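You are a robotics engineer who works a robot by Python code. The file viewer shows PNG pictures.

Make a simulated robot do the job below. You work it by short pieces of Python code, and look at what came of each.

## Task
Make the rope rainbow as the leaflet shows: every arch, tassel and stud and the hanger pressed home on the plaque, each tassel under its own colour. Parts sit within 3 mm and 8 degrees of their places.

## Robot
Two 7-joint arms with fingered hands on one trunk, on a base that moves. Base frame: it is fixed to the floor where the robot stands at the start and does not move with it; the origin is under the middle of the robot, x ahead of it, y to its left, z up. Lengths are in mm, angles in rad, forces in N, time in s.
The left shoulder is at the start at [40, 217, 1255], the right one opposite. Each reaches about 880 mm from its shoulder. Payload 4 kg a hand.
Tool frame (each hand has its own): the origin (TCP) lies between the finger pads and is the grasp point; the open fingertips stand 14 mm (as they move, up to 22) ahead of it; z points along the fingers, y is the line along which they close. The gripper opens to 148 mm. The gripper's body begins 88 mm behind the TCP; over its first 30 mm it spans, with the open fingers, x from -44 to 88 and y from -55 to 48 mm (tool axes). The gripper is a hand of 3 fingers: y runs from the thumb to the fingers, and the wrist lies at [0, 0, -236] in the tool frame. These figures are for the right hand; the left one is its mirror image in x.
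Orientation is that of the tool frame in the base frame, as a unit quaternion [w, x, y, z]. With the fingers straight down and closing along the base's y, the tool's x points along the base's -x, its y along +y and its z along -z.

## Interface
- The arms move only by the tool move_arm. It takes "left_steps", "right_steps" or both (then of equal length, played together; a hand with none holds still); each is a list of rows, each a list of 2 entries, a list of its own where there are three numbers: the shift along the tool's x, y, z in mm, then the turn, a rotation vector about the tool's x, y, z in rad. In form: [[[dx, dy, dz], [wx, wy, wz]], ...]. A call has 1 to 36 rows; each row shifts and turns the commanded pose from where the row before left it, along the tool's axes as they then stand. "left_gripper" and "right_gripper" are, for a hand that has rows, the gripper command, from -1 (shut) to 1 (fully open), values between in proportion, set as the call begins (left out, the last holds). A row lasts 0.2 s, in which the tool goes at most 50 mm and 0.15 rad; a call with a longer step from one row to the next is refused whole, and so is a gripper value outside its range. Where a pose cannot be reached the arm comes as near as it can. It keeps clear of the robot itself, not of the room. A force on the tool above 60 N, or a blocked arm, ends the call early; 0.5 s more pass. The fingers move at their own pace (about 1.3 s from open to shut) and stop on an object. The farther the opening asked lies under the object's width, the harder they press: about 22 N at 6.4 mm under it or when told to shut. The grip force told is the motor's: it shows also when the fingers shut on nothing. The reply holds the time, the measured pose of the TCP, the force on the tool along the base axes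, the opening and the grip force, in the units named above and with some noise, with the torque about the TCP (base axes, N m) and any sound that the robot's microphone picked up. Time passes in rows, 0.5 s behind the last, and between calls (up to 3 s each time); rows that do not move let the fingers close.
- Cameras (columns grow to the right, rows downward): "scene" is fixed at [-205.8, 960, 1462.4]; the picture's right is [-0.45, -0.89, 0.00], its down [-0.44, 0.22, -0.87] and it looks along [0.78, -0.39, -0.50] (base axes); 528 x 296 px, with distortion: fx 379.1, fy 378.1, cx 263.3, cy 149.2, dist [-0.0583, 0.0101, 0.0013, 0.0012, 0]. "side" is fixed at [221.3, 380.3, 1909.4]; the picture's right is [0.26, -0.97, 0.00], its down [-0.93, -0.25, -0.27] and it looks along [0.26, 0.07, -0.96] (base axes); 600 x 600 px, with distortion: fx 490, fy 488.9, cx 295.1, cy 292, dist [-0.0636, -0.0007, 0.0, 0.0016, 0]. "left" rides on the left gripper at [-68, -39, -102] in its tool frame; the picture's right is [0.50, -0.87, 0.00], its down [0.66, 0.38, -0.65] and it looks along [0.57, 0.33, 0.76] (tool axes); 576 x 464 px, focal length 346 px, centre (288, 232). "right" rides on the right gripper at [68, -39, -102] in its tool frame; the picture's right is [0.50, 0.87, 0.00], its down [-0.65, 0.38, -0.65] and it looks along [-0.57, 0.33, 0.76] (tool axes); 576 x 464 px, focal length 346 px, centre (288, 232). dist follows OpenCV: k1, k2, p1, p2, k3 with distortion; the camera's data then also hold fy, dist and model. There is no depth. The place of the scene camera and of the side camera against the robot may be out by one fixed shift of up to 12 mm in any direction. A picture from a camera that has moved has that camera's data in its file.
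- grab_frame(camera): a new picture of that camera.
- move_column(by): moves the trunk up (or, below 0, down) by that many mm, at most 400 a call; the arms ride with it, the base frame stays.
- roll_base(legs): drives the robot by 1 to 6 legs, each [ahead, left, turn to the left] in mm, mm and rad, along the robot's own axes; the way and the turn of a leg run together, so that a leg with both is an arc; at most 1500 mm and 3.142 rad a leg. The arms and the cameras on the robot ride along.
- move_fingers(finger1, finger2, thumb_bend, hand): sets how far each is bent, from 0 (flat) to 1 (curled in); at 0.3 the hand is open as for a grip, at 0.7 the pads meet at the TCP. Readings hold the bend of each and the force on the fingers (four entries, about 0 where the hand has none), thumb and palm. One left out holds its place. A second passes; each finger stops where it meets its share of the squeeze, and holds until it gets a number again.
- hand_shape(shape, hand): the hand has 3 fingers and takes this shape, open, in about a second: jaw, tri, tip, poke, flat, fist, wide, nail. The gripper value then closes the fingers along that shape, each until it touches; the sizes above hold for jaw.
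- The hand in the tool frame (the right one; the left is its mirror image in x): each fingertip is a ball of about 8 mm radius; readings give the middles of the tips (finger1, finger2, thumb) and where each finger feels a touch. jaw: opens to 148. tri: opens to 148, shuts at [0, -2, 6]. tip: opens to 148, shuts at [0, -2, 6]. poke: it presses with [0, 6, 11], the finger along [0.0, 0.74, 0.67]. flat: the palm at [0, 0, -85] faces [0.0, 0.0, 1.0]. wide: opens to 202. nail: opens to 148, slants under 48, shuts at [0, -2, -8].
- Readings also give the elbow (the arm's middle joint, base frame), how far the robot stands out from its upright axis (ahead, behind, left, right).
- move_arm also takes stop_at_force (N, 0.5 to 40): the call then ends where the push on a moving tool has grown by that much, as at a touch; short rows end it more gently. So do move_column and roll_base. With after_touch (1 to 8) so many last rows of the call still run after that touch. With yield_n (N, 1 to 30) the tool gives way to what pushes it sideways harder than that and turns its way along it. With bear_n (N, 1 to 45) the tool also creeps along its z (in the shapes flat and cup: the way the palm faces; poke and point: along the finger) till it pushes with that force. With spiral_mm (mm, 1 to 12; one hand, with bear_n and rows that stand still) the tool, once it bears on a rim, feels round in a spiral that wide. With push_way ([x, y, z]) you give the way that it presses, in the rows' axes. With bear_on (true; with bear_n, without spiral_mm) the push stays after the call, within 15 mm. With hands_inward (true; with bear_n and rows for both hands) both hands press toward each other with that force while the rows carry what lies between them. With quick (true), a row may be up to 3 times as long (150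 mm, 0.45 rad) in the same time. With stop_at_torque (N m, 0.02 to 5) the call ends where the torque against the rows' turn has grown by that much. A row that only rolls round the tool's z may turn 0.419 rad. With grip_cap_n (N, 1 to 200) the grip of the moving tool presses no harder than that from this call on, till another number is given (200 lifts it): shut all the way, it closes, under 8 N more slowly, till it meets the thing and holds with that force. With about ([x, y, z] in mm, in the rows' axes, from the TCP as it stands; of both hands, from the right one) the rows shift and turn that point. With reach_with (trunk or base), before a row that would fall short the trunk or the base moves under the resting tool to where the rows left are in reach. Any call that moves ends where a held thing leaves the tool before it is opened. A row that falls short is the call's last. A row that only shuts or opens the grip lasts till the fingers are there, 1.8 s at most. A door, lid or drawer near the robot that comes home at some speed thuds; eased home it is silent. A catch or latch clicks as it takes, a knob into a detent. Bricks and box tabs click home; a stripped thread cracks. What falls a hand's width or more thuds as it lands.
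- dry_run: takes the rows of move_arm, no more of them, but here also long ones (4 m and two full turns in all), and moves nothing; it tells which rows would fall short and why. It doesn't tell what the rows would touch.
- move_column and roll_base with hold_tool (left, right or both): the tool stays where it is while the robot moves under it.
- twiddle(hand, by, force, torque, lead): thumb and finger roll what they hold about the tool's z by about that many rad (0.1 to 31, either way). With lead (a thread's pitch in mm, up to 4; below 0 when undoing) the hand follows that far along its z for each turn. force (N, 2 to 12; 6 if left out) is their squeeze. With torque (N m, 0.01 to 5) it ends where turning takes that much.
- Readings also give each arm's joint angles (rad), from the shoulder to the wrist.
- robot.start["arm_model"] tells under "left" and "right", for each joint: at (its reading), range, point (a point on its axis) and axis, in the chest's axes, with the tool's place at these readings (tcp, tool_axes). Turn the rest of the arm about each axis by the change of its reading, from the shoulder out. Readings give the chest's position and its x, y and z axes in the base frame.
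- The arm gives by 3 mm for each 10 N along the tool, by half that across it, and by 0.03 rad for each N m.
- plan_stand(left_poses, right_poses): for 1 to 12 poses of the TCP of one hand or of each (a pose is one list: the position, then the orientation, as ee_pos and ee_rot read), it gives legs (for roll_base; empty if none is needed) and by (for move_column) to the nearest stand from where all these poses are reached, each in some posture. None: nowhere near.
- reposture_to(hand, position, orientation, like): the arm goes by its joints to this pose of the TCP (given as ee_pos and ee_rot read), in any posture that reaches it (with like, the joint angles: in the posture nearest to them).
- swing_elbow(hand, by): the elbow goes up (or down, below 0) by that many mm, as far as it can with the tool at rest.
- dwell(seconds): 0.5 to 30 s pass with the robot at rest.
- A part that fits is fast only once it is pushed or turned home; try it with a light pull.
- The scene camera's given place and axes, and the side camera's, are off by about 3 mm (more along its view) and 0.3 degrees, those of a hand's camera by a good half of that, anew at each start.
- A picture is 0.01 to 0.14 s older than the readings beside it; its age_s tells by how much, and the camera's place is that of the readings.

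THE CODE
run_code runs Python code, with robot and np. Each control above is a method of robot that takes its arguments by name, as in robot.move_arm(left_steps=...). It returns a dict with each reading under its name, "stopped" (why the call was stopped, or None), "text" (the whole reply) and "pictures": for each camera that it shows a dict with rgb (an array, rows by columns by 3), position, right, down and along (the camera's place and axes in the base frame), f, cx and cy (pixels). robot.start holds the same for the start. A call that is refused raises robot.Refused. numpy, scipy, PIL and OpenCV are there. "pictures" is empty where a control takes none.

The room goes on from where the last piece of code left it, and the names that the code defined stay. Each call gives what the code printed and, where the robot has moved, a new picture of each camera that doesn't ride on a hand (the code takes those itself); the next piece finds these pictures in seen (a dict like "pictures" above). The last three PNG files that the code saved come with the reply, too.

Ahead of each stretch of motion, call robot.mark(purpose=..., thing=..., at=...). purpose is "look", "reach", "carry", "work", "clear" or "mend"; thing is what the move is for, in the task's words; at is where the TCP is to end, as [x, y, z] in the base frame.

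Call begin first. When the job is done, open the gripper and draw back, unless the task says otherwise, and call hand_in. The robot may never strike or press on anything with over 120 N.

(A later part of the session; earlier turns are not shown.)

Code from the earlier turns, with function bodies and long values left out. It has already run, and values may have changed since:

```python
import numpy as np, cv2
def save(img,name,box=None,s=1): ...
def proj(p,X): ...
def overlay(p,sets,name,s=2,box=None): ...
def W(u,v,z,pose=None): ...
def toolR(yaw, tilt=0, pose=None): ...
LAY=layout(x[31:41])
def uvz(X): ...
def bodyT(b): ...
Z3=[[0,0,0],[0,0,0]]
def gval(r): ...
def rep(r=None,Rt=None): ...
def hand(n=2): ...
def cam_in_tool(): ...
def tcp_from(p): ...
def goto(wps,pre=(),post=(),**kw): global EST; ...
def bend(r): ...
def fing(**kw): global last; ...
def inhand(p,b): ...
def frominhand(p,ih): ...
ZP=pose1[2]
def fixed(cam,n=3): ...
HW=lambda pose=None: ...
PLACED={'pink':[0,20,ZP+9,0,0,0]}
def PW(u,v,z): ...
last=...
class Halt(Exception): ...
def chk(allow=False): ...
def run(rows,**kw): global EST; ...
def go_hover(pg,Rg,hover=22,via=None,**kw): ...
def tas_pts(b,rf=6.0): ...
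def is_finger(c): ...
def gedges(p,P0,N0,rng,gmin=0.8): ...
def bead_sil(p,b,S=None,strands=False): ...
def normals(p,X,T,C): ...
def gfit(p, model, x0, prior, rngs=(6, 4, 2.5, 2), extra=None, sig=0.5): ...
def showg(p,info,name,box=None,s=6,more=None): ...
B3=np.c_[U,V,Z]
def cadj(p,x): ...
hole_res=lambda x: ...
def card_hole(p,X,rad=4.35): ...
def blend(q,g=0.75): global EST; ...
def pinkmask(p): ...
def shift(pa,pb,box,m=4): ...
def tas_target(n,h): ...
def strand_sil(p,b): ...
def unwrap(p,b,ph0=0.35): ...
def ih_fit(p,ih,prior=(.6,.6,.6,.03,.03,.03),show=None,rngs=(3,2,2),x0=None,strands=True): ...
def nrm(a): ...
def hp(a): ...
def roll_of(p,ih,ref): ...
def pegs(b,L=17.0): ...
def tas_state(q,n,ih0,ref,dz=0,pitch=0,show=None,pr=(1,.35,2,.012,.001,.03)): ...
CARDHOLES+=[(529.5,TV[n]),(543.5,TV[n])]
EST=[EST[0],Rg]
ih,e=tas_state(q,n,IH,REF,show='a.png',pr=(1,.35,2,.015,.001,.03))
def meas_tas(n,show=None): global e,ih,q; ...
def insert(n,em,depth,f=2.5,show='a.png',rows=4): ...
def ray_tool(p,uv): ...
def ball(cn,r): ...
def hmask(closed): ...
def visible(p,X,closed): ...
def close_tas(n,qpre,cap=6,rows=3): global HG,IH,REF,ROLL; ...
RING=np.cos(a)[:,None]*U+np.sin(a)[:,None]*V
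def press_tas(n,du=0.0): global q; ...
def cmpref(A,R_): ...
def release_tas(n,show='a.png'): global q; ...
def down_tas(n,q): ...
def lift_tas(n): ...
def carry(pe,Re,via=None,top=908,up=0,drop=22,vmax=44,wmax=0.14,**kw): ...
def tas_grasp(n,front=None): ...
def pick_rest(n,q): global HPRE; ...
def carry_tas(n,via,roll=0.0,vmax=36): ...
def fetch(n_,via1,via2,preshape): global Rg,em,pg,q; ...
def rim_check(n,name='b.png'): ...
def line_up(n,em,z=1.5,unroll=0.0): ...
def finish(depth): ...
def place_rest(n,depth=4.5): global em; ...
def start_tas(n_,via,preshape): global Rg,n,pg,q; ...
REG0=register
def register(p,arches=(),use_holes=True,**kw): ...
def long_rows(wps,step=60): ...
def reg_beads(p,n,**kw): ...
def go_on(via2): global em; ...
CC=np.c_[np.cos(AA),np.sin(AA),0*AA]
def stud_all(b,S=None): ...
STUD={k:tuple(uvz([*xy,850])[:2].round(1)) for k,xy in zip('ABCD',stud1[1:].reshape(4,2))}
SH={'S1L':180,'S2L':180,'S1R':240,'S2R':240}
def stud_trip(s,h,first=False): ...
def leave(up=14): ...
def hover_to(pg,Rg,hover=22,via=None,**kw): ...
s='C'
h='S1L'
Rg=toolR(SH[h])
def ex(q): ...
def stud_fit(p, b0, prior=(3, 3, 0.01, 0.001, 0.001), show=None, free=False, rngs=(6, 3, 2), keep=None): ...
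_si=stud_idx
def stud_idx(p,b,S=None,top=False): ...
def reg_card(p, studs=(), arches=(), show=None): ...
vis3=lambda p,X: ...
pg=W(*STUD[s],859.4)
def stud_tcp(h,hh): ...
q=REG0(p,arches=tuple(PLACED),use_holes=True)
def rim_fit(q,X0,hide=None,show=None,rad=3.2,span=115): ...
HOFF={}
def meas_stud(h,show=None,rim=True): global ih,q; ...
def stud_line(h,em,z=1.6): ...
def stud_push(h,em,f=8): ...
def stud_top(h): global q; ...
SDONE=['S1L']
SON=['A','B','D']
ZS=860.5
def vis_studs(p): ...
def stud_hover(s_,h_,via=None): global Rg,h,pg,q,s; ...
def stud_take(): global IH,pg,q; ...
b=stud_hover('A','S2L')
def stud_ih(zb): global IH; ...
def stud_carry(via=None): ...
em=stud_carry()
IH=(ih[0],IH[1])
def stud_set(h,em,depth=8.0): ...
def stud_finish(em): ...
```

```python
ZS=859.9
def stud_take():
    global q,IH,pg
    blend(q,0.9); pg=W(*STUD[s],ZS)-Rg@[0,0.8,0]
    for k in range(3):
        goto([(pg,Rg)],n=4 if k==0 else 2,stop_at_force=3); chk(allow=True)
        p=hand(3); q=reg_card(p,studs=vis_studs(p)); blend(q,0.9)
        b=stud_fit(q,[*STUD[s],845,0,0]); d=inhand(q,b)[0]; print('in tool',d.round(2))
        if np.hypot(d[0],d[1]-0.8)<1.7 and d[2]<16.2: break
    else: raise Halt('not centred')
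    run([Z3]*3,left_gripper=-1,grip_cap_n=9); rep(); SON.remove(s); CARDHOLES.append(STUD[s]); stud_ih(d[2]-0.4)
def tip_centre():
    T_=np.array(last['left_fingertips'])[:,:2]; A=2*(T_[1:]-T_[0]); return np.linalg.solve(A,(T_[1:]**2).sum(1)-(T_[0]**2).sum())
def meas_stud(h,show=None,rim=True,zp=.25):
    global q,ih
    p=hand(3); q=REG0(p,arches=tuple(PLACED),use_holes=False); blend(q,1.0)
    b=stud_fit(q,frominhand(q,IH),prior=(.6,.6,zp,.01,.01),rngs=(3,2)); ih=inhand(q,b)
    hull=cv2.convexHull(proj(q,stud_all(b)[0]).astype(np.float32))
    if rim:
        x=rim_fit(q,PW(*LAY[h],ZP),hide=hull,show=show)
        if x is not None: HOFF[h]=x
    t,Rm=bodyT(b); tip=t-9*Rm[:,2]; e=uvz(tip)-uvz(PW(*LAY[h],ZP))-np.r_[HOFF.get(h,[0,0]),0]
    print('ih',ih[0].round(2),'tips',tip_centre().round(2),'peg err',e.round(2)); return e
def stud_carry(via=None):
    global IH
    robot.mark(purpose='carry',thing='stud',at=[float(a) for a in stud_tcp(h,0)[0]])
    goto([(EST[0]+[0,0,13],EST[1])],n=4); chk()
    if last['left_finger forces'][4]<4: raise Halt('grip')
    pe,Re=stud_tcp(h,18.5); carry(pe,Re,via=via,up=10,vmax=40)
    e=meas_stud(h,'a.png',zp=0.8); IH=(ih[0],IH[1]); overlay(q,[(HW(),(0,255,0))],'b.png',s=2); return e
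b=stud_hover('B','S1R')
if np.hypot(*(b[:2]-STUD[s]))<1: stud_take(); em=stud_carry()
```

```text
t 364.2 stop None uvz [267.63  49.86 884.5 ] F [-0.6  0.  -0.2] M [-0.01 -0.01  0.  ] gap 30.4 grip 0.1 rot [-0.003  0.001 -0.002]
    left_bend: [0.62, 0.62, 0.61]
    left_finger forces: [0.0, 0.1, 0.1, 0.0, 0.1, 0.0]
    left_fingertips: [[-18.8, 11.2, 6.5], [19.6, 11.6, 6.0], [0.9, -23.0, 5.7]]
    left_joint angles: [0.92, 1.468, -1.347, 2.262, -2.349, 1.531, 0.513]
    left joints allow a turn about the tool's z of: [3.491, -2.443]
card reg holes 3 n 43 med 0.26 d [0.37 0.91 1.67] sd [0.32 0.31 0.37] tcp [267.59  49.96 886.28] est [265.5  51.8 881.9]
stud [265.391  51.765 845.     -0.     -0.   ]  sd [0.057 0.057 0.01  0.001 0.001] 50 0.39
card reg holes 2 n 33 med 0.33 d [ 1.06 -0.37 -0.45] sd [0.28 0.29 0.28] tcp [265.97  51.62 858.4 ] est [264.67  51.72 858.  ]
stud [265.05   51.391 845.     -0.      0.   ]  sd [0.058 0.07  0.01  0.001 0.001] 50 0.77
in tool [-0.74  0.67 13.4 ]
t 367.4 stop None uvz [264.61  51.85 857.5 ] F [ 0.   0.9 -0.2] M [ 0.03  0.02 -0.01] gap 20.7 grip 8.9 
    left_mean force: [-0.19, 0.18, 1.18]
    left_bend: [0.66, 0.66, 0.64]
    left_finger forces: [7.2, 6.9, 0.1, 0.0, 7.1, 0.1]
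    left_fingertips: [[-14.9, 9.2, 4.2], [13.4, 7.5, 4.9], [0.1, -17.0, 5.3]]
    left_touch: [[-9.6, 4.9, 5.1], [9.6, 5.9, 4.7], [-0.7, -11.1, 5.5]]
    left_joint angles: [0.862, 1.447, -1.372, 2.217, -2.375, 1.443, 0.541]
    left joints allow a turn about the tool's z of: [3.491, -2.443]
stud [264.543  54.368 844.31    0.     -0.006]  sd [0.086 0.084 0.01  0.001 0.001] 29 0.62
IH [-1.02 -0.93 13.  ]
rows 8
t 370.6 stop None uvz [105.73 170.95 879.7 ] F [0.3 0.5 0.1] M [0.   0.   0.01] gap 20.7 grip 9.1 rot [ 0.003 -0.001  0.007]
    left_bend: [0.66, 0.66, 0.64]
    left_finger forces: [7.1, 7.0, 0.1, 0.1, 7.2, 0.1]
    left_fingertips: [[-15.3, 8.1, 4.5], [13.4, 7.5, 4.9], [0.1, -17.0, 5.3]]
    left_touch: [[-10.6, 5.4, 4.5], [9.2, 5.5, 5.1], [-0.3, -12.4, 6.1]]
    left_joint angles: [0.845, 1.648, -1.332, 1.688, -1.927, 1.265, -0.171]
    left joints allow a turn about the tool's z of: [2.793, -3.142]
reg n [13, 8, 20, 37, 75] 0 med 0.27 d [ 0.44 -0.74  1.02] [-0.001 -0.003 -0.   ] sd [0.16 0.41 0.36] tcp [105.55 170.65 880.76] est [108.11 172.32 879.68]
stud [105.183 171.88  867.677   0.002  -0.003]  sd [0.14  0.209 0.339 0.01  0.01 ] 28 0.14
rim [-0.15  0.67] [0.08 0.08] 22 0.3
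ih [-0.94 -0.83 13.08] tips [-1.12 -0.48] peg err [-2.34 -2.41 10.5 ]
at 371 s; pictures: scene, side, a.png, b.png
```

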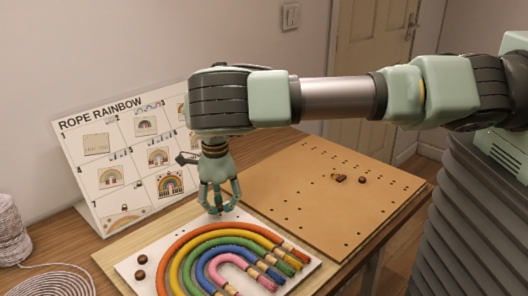

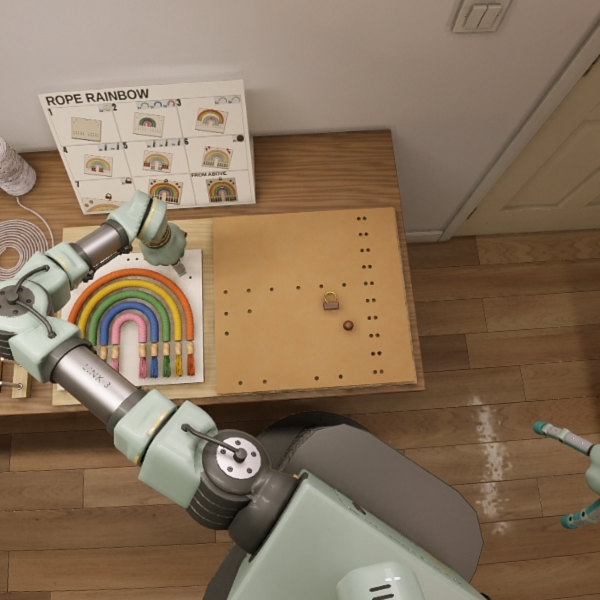

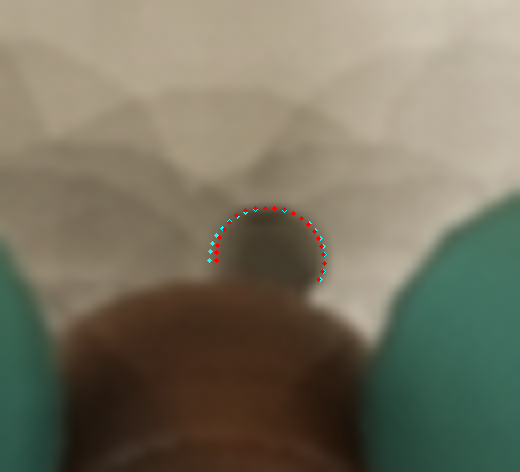

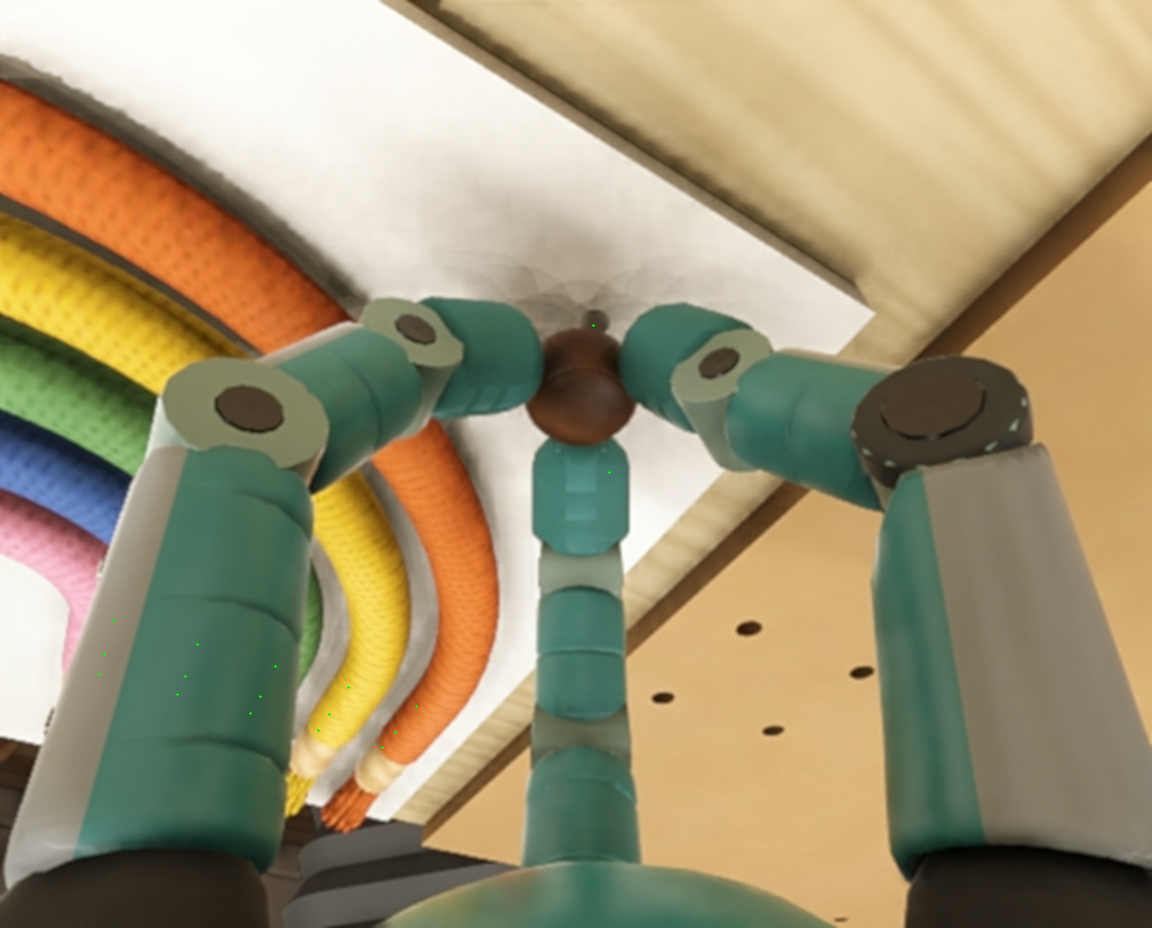

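```python
em=em+np.r_[HOFF[h]*0.4,0]; HOFF[h]=HOFF[h]*0.6
def stud_set(h,em,depth=7.0):
    p0,R0=EST; c=np.array([-em[0],-em[1],0])*0.8
    goto([(p0+B3@(c+[0,0,-0.4]),R0),(p0+B3@(c+[0,0,-em[2]-depth]),R0)],n=5,stop_at_force=4); rep()
    return meas_stud(h,rim=False),'snap' in last['text']
stud_finish(em)
```

```text
reg n [14, 5, 12, 43, 76] 0 med 0.36 d [-0.3   0.68  1.16] [-0.001 -0.002 -0.001] sd [0.15 0.41 0.35] tcp [108.61 172.99 871.64] est [107.71 172.57 871.86]
stud [108.282 174.176 858.521   0.003  -0.003]  sd [0.113 0.154 0.216 0.01  0.01 ] 27 0.19
ih [-0.88 -0.8  13.13] tips [-1.12 -0.48] peg err [0.7  0.17 1.34]
t 373.3 stop None uvz [109.42 173.39 863.1 ] F [-0.4 -0.2  0.4] M [ 0.01 -0.01 -0.02] gap 20.7 grip 9.0 
    left_bend: [0.65, 0.66, 0.64]
    left_finger forces: [7.1, 6.9, 0.0, 0.1, 7.1, 0.1]
    left_fingertips: [[-15.3, 8.1, 4.5], [13.4, 7.5, 4.9], [0.1, -17.0, 5.3]]
    left_touch: [[-9.9, 5.1, 5.3], [9.8, 5.3, 5.1], [-0.6, -11.9, 6.1]]
    left_joint angles: [0.826, 1.614, -1.347, 1.656, -1.927, 1.223, -0.15]
    left joints allow a turn about the tool's z of: [2.793, -3.142]
reg n [13, 5, 2, 42, 77] 0 med 0.27 d [ 0.5  -0.51  1.54] [-0.001 -0.002 -0.   ] sd [0.14 0.4  0.31] tcp [108.7  173.39 863.64] est [108.05 172.85 863.3 ]
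stud [108.279 174.569 850.588   0.002  -0.004]  sd [0.111 0.147 0.214 0.01  0.01 ] 25 0.25
ih [-0.95 -0.74 13.05] tips [-1.12 -0.48] peg err [ 0.7   0.56 -6.59]
reg n [13, 5, 18, 39, 73] 0 med 0.27 d [-0.34  0.65  0.29] [ 0.001 -0.001 -0.001] sd [0.16 0.41 0.36] tcp [108.41 173.6  878.06] est [108.7  173.39 878.68]
stud [107.508 174.643 848.151  -0.002   0.001]  sd [0.139 0.18  0.277 0.01  0.01 ] 31 0.73
seat off [-0.1   0.61 -0.03]
t 377.1 stop stopped in row 5 (left hand): the force on the tool changed by as much as was asked; the commanded pose now lies on the row's line, as far along as the tool got uvz [109.68 174.15 879.3 ] F [-0.9 -2.9  4.4] M [-0.1  -0.02 -0.02] gap 4.8 grip 5.0 
    left_bend: [0.7, 0.69, 0.7]
    left_finger forces: [0.0, 5.8, 0.0, 0.0, 0.0, 0.0]
    left_fingertips: [[-6.9, 5.4, 5.2], [9.9, 5.0, 4.9], [0.2, -5.6, 4.3]]
    left_touch: [-, [7.3, 7.3, 13.3], -]
    left_joint angles: [0.836, 1.632, -1.318, 1.672, -1.932, 1.278, -0.173]
    left joints allow a turn about the tool's z of: [2.793, -3.142]
    stopped in row 5 (left hand): the force on the tool changed by as much as was asked; the commanded pose now lies on the row's line, as far along as the tool got
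pressed False
at 377 s; pictures: scene, side, a.png
```

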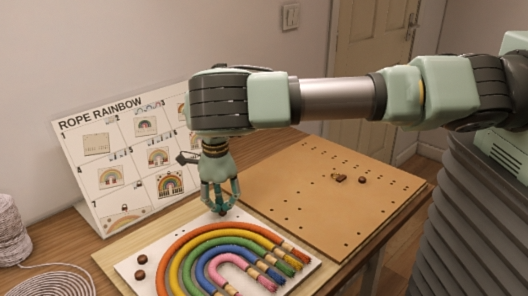

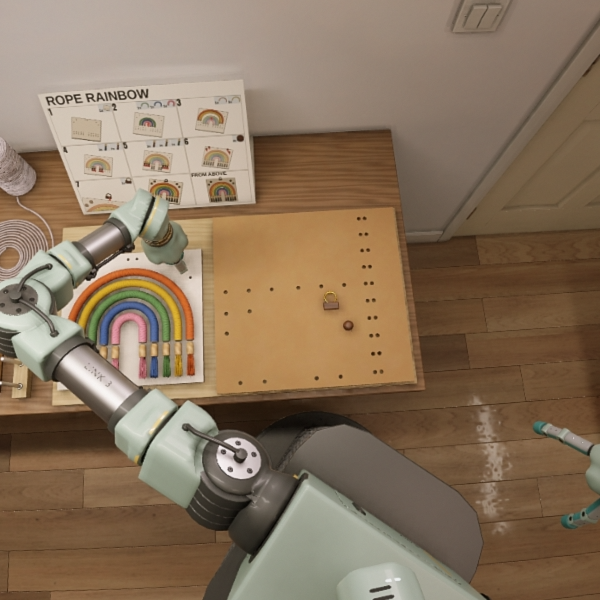

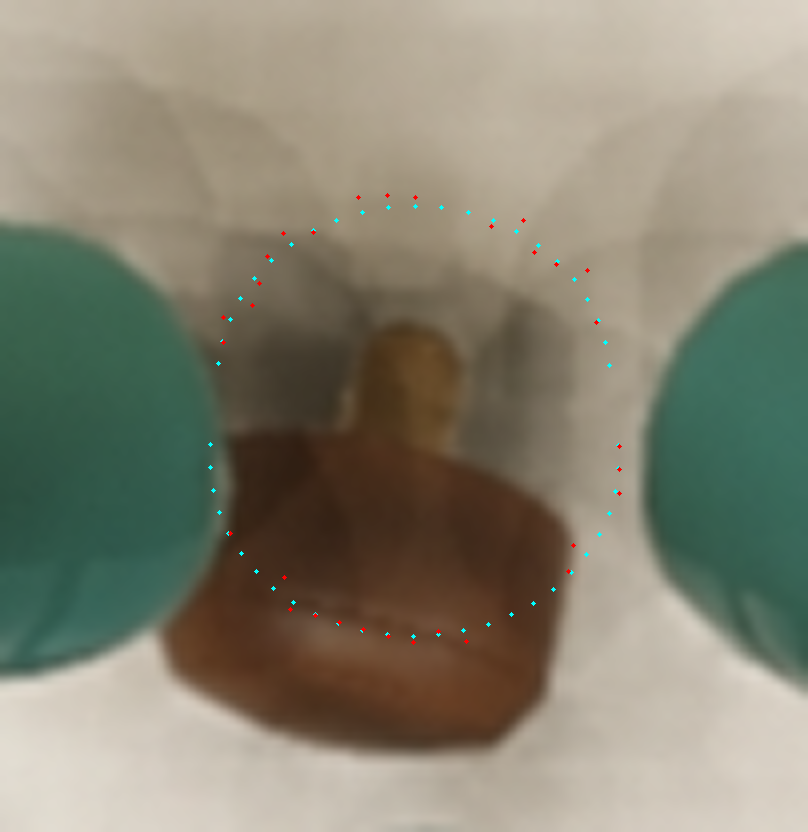

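```python
p=hand(3); HX=p; save(p['rgb'],'a.png',box=(200,120,380,300),s=6)
C_=fixed('scene',6); c=proj(C_,PW(*LAY[h],855))[0].astype(int); save(C_['rgb'],'b.png',box=(c[0]-25,c[1]-25,c[0]+25,c[1]+20),s=20)
qprev=q
```

```text
at 377 s; pictures: a.png, b.png
```

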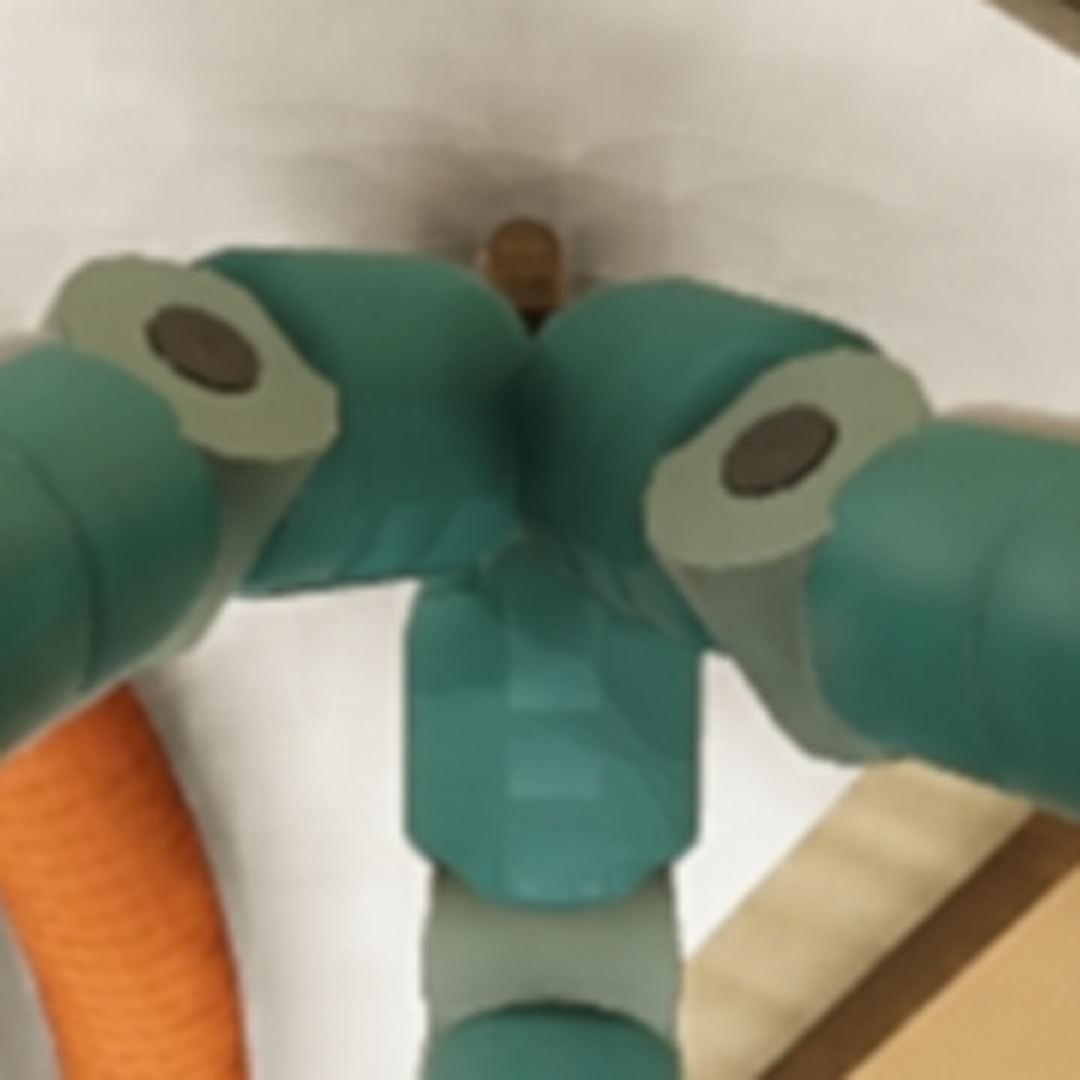

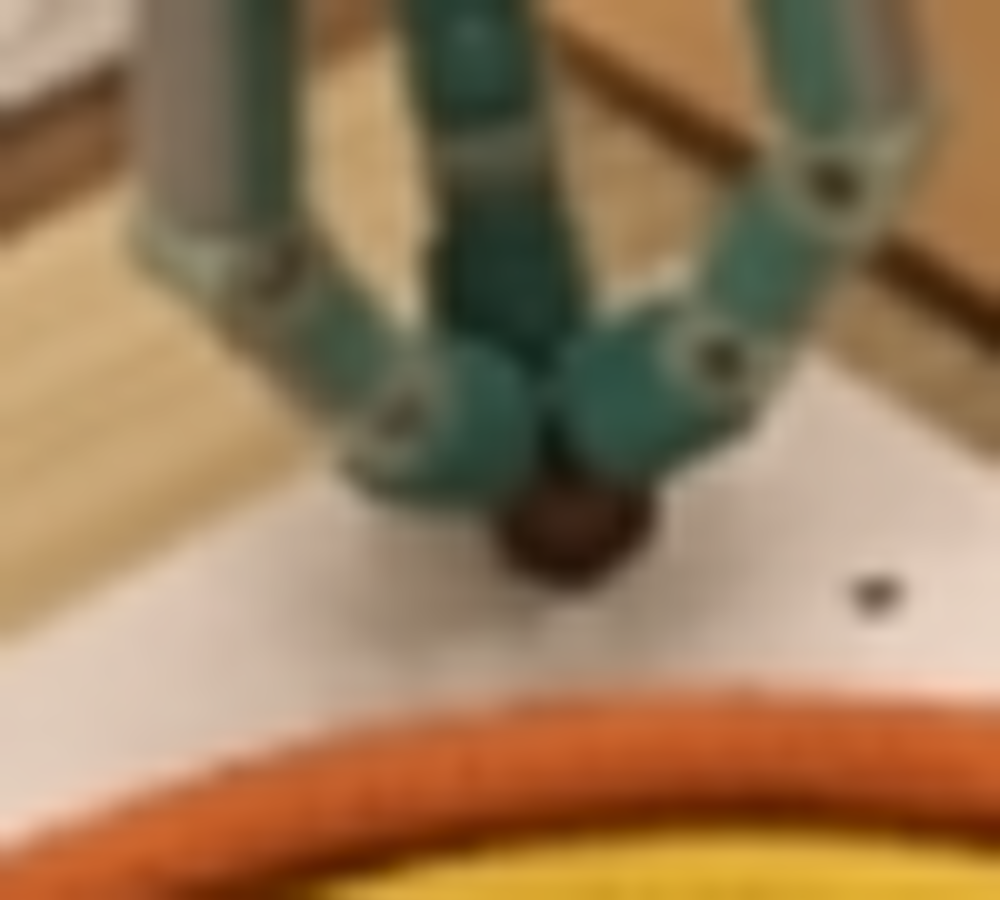

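```python
def stud_full(b,L=9.0):
    t,Rm=bodyT(b); X,T,C=stud_all(b)
    Xp=np.r_[CC*2.5+[0,0,-L+1.0]]@Rm.T+t
    return X,T,C,Xp
def tilted(u,v,az,tl,z=None):
    # base centre (u,v,z), axis tilted by tl toward azimuth az
    rv=np.array([-np.sin(az),np.cos(az),0])*tl
    return np.r_[u,v,(ZP+11*np.sin(tl)) if z is None else z,rv]
hx=uvz(PW(*LAY[h],ZP)); az=np.radians(285); tl=np.radians(38)
b0=tilted(hx[0]+5*np.cos(az),hx[1]+5*np.sin(az),az,tl)
def show_stud(p,b,name,s=8):
    X,T,C,Xp=stud_full(b); c=proj(p,W(*b[:3]))[0].astype(int)
    overlay(p,[(X,(0,255,255)),(Xp,(255,255,0)),(PW(*LAY[h],ZP)+3.2*RING,(255,0,0))],name,s=s,box=(c[0]-60,c[1]-50,c[0]+60,c[1]+60))
def fit_tilted(p,x0,show=None,zfree=0.3):
    x=np.array(x0,float); mk=lambda x:tilted(x[0],x[1],x[2],x[3],ZP+11*np.sin(x[3])+x[4])
    for it,rg in enumerate([(9,6,4),(4,3,2),(2,2)]):
        idx=_si(p,mk(x),None,False); xs=x.copy()
        dx,sd,info=gfit(p,lambda d:(p,)+tuple(a[idx] for a in stud_all(mk(xs+d))),np.zeros(5),[2,2,.3,.2,zfree],rngs=rg); x=xs+dx
    print('u,v',x[:2].round(2),'az',np.degrees(x[2]).round(1),'tilt',np.degrees(x[3]).round(1),'dz',x[4].round(2),'sd',sd.round(3),info['n'],info['med'])
    if show: showg(p,info,show)
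    return x,mk(x)
show_stud(qprev,b0,'a.png')
xt,bt=fit_tilted(qprev,[b0[0],b0[1],az,tl,0],show='b.png'); show_stud(qprev,bt,'c.png'); t,Rm=bodyT(bt); print(bt,uvz(t-9*Rm[:,2])-hx)
```

```text
u,v [107.53 170.84] az 283.2 tilt 41.9 dz -0.72 sd [0.172 0.212 0.016 0.009 0.289] 44 0.61
[107.53  170.843 854.804   0.713   0.167   0.   ] [-1.542  3.072 -0.068]
at 377 s; pictures: a.png, b.png, c.png
```

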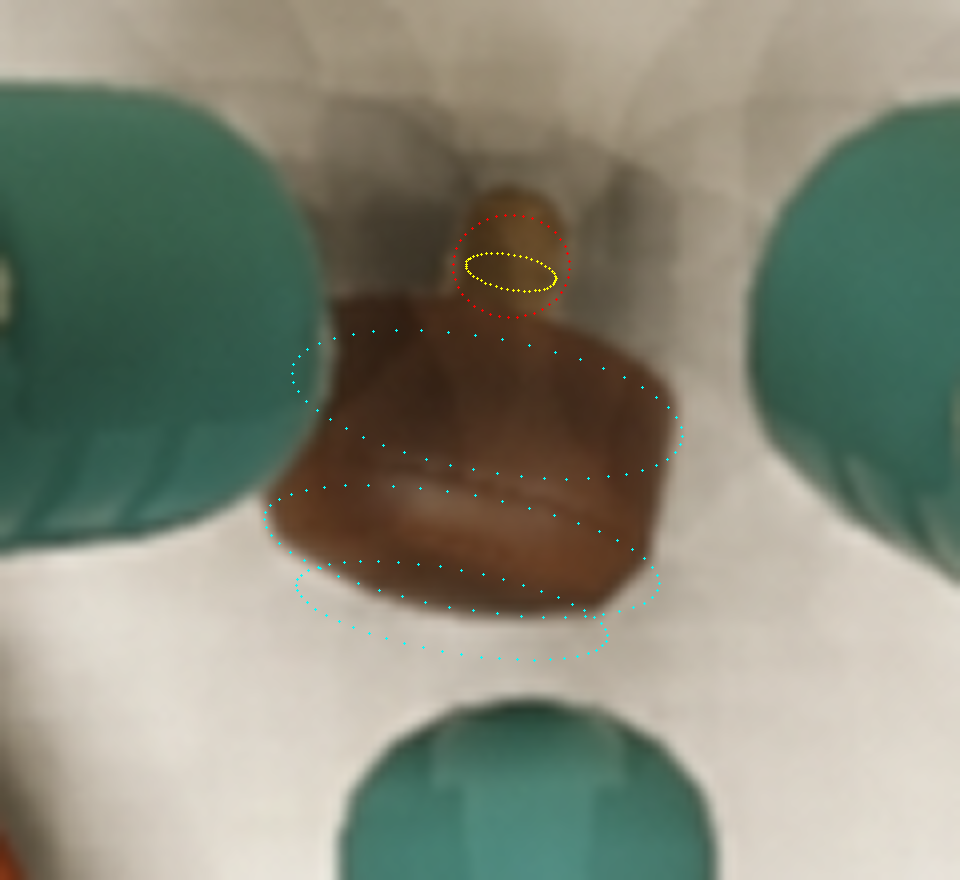

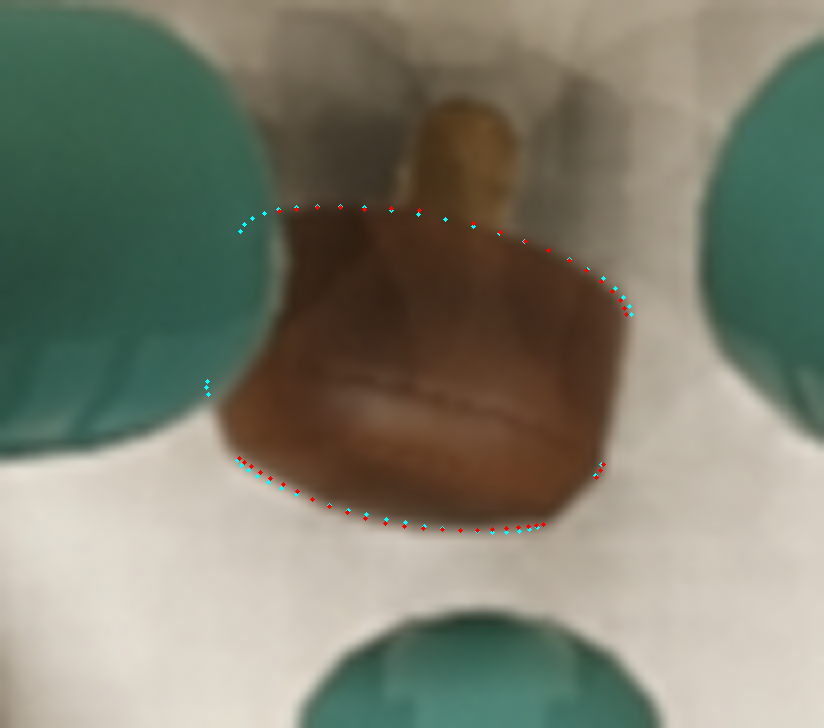

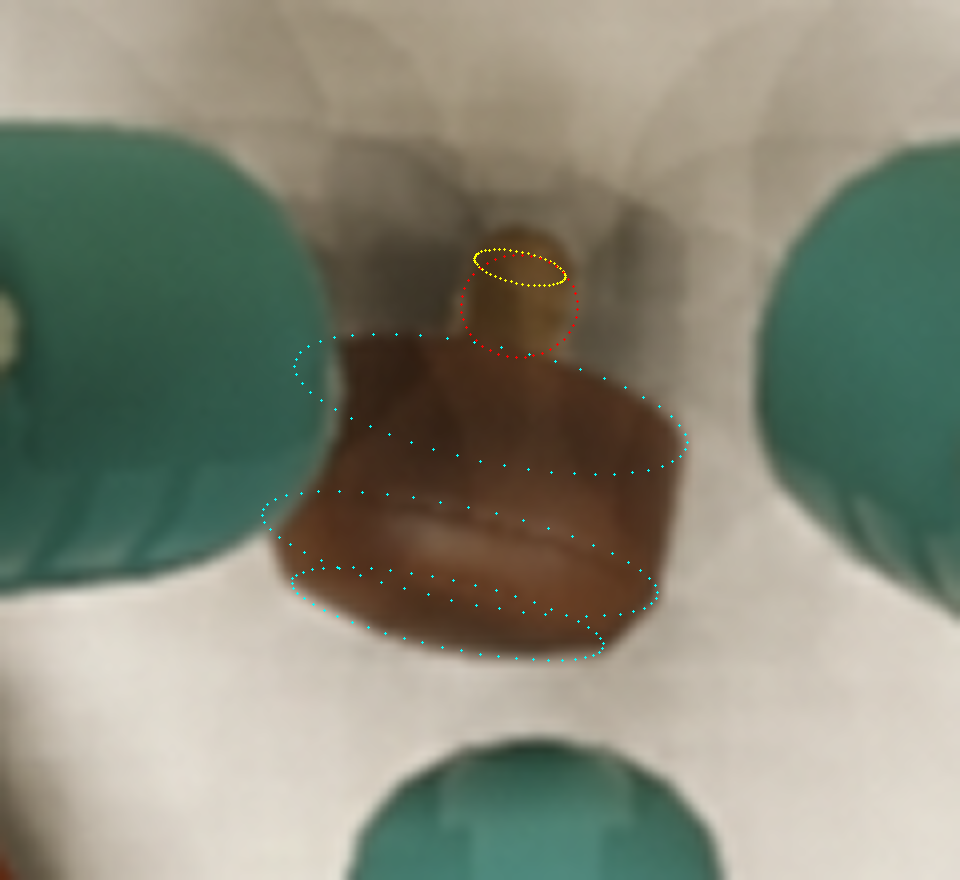

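```python
robot.mark(purpose='mend',thing='stud',at=[float(a) for a in W(108,172,866)])
goto([(EST[0]+[0,0,4.0],EST[1])],n=2); rep()
fing(finger1=bend(21),finger2=bend(21),thumb_bend=bend(14.5)); rep()
p=hand(3); q=REG0(p,arches=tuple(PLACED)); blend(q,1.0); HX2=q; show_stud(q,bt,'a.png')
```

```text
t 378.2 stop None uvz [108.05 176.18 880.9 ] F [-0.6 -0.2  0. ] M [ 0.03 -0.02 -0.02] gap 2.3 grip 0.1 
    left_bend: [0.7, 0.7, 0.71]
    left_finger forces: [0.1, 0.1, 0.0, 0.0, 0.0, 0.0]
    left_fingertips: [[-7.6, 3.4, 7.0], [8.7, 5.4, 5.1], [0.3, -5.5, 4.7]]
    left_joint angles: [0.838, 1.639, -1.312, 1.676, -1.934, 1.279, -0.176]
    left joints allow a turn about the tool's z of: [2.793, -3.142]
t 379.7 stop None uvz [108.02 176.09 881.  ] F [0.4 0.3 0.5] M [-0.02  0.02 -0.02] gap 16.1 grip 0.1 
    left_mean force: [-0.2, -0.01, 0.14]
    left_bend: [0.63, 0.63, 0.66]
    left_finger forces: [0.0, 0.1, 0.1, 0.1, 0.0, 0.0]
    left_fingertips: [[-16.8, 10.1, 7.5], [18.1, 10.8, 6.2], [-0.4, -15.9, 5.9]]
    left_joint angles: [0.838, 1.639, -1.312, 1.676, -1.934, 1.279, -0.176]
reg n [14, 6, 17, 43, 76] 0 med 0.33 d [-0.11 -0.44  0.89] [-0.    -0.001 -0.001] sd [0.17 0.41 0.37] tcp [107.64 174.26 882.04] est [109.68 174.15 883.3 ]
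at 380 s; pictures: scene, side, a.png
```

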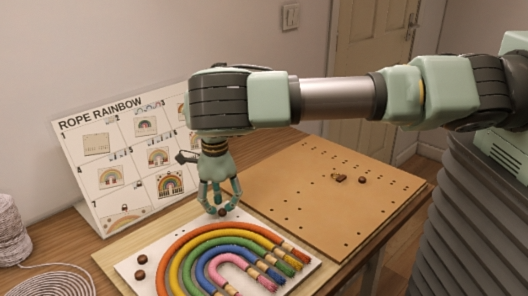

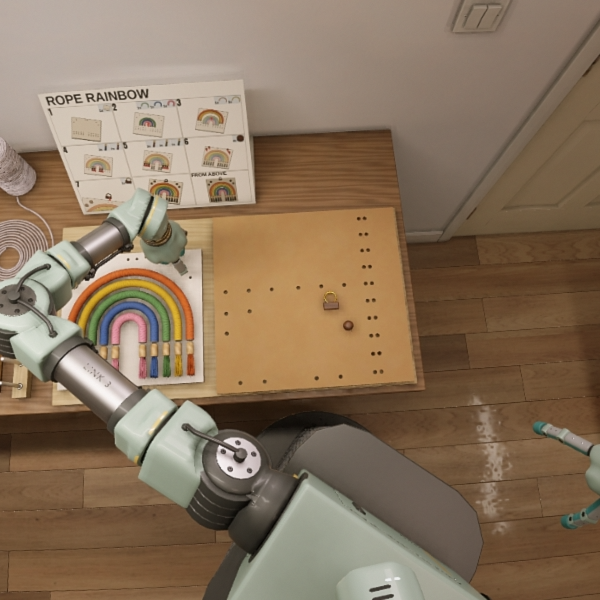

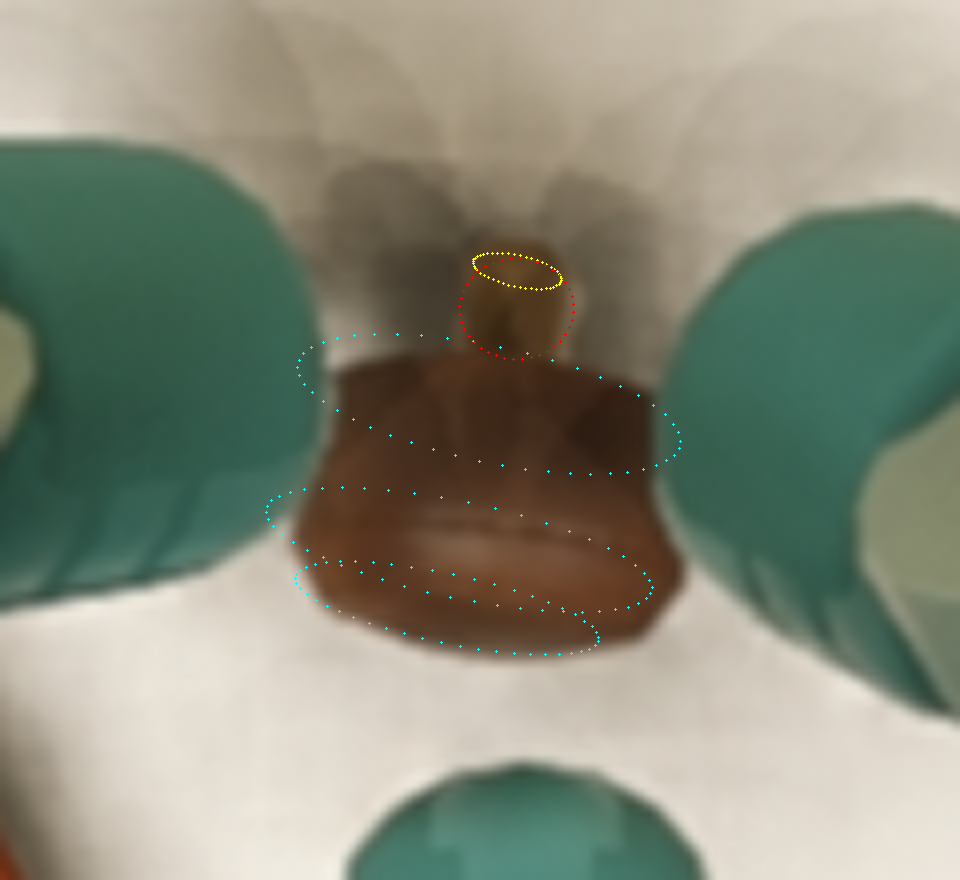

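```python
import inspect
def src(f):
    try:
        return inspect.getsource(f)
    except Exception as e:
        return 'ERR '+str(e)
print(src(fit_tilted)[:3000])
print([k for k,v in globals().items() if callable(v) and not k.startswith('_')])
print(last['text'][:1500])
```

```text
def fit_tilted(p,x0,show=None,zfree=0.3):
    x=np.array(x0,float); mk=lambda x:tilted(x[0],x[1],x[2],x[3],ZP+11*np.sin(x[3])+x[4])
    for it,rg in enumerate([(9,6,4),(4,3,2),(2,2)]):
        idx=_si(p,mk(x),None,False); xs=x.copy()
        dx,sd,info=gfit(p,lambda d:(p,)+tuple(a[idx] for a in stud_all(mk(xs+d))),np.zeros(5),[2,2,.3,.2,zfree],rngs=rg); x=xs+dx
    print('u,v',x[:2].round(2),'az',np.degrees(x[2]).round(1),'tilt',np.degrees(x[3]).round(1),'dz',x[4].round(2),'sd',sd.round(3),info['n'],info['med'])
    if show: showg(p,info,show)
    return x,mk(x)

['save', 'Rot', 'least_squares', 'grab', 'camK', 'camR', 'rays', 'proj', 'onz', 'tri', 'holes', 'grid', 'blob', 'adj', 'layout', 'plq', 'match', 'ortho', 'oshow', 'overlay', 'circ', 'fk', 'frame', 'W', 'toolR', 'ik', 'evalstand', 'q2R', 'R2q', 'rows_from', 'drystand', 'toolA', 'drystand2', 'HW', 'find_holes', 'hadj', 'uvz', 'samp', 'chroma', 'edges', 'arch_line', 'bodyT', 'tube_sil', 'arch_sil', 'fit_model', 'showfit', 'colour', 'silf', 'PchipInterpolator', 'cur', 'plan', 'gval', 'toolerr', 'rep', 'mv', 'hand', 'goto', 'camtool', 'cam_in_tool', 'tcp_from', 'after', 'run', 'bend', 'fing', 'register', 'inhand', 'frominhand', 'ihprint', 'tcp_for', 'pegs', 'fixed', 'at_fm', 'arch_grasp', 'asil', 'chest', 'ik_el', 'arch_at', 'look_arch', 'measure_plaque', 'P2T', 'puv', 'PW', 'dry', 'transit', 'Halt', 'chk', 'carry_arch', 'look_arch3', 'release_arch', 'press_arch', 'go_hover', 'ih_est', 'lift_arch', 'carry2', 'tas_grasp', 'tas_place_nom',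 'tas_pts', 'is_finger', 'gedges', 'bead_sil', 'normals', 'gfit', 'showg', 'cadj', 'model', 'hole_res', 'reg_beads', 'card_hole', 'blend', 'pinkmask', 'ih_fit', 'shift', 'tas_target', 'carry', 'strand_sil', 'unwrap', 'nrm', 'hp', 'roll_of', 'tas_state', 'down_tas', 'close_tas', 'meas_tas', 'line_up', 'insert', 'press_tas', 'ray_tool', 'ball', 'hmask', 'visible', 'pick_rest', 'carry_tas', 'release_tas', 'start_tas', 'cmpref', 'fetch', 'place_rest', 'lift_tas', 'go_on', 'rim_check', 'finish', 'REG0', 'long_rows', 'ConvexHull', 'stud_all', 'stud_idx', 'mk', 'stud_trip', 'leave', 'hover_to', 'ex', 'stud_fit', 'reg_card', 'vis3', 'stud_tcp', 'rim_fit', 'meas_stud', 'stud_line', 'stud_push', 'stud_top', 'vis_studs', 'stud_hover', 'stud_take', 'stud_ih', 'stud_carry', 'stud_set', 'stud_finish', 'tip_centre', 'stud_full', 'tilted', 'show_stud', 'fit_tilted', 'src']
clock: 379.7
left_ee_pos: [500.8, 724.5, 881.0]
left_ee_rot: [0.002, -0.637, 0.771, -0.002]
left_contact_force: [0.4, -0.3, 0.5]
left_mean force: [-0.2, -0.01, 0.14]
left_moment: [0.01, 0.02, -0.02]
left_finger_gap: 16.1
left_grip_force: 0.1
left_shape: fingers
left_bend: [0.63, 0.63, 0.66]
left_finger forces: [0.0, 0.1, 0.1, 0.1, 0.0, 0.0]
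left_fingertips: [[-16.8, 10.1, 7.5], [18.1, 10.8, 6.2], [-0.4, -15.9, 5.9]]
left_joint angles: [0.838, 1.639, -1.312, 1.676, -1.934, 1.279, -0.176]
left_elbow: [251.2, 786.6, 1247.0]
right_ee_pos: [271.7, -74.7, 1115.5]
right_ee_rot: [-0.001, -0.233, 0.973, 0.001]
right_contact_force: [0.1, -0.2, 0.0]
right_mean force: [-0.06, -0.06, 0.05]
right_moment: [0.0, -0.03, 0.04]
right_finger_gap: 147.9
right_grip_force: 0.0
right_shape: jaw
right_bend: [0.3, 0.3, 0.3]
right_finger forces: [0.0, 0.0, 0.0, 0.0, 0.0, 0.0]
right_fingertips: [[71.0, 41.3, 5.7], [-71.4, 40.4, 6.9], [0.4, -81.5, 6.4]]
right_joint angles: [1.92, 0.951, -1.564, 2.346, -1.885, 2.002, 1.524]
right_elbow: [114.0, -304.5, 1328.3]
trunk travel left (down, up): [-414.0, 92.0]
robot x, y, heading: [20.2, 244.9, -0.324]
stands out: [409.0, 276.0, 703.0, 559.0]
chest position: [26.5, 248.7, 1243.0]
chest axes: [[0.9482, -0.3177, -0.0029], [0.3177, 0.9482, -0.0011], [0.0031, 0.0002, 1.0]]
at 380 s; pictures: none, as the robot has not moved
```

```python
p=hand(4); q=REG0(p,arches=tuple(PLACED)); 
xt,bt=fit_tilted(q,x0=[108.3,170.5,np.radians(295),np.radians(42),0],show='a.png')
show_stud(q,bt,'b.png')
save(p['rgb'],'c.png') if False else None
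overlay(q,[(HW(),(0,255,0))],'c.png',s=2)
print(uvz(tcp_from(q)[0]), uvz(EST[0]))
```

```text
reg n [14, 5, 17, 41, 75] 0 med 0.31 d [-0.12 -0.42  0.91] [-0.    -0.001 -0.001] sd [0.17 0.42 0.37] tcp [107.64 174.29 882.06] est [107.64 174.26 882.04]
u,v [108.41 170.98] az 291.8 tilt 41.8 dz -0.42 sd [0.153 0.212 0.017 0.008 0.284] 42 0.43
[107.636 174.286 882.063] [107.643 174.261 882.04 ]
at 380 s; pictures: a.png, b.png, c.png
```

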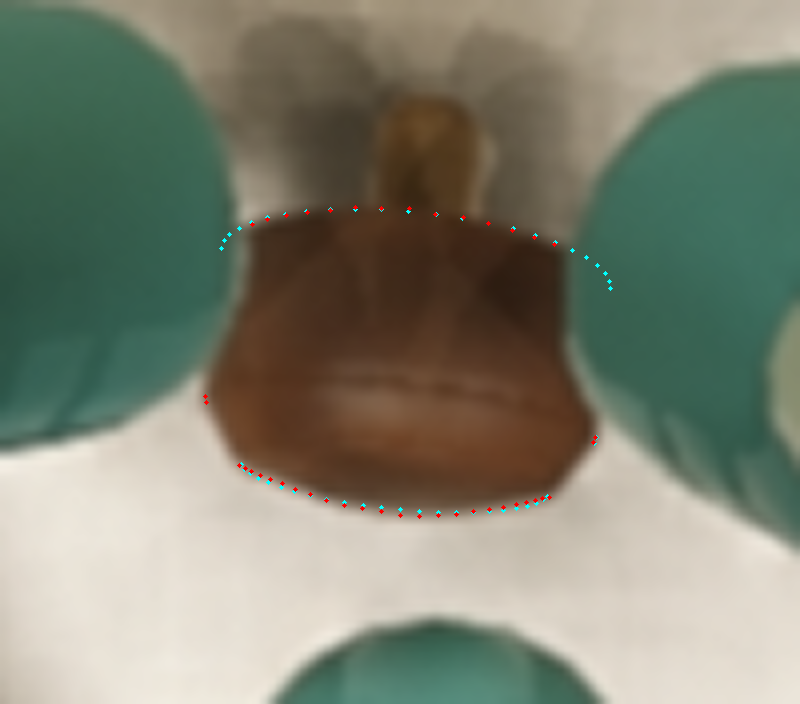

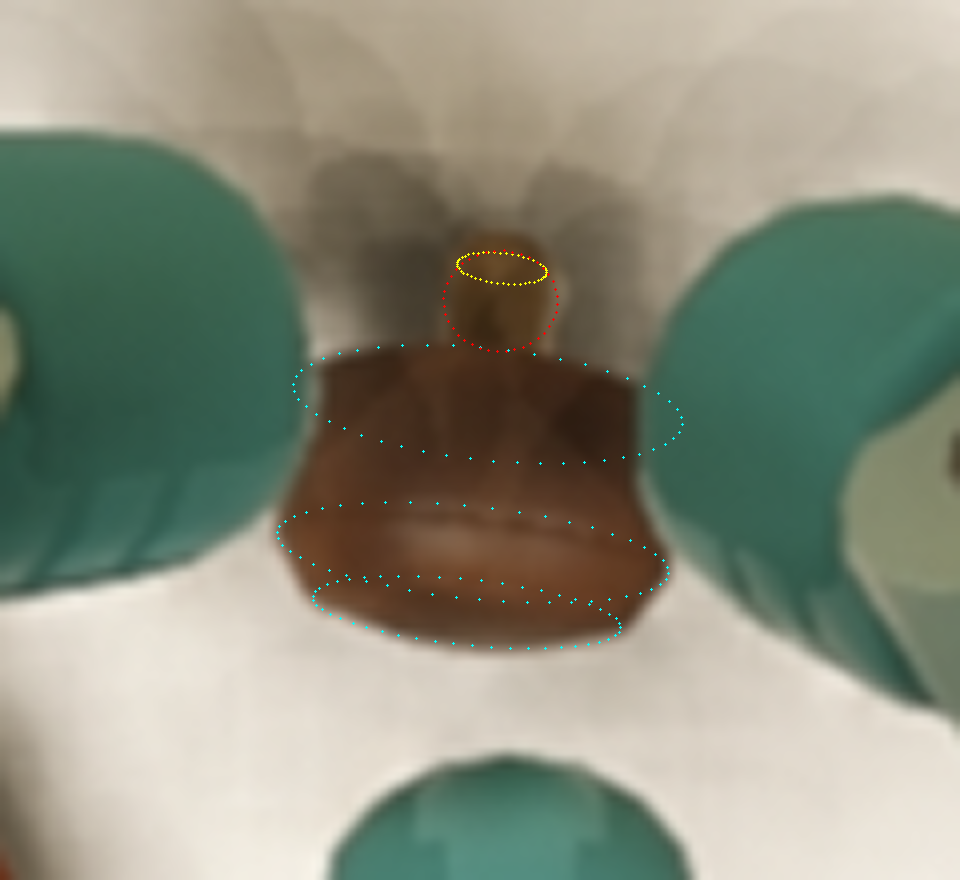

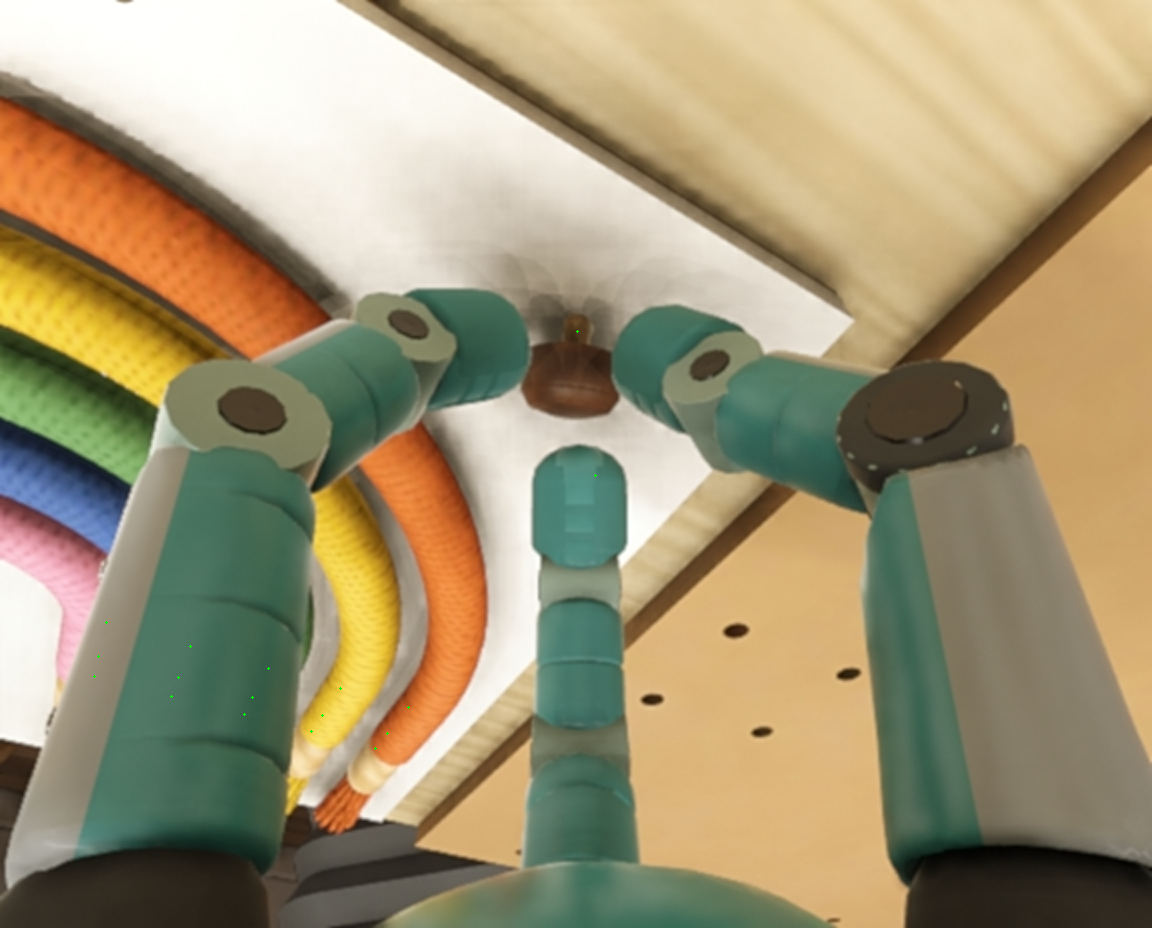

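```python
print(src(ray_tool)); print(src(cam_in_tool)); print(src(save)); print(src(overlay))
from PIL import Image
im=Image.fromarray(np.clip(p['rgb'],0,255).astype(np.uint8)); print(im.size)
c=im.crop((290,130,576,464)).resize((286*4,334*4),Image.BICUBIC); c.save('a.png')
print(last['left_fingertips'],last['left_bend'])
```

```text
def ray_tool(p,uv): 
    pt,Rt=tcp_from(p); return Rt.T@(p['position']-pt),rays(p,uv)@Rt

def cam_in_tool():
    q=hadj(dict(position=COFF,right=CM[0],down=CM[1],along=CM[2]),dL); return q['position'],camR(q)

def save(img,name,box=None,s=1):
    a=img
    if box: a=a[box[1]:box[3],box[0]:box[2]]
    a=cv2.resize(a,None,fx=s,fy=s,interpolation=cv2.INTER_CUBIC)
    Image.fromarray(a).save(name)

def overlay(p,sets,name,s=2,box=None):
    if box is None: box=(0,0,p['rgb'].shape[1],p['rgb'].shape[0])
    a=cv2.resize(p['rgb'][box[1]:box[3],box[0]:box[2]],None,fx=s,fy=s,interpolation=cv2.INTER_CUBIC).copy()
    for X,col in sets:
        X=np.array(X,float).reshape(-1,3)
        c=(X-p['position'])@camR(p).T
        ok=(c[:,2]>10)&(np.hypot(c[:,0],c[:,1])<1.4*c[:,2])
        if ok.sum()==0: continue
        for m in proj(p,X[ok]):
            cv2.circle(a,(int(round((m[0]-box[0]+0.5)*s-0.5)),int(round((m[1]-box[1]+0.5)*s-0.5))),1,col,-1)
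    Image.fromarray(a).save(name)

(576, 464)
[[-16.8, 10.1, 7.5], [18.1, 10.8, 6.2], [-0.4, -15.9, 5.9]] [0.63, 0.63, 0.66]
at 380 s; pictures: a.png
```

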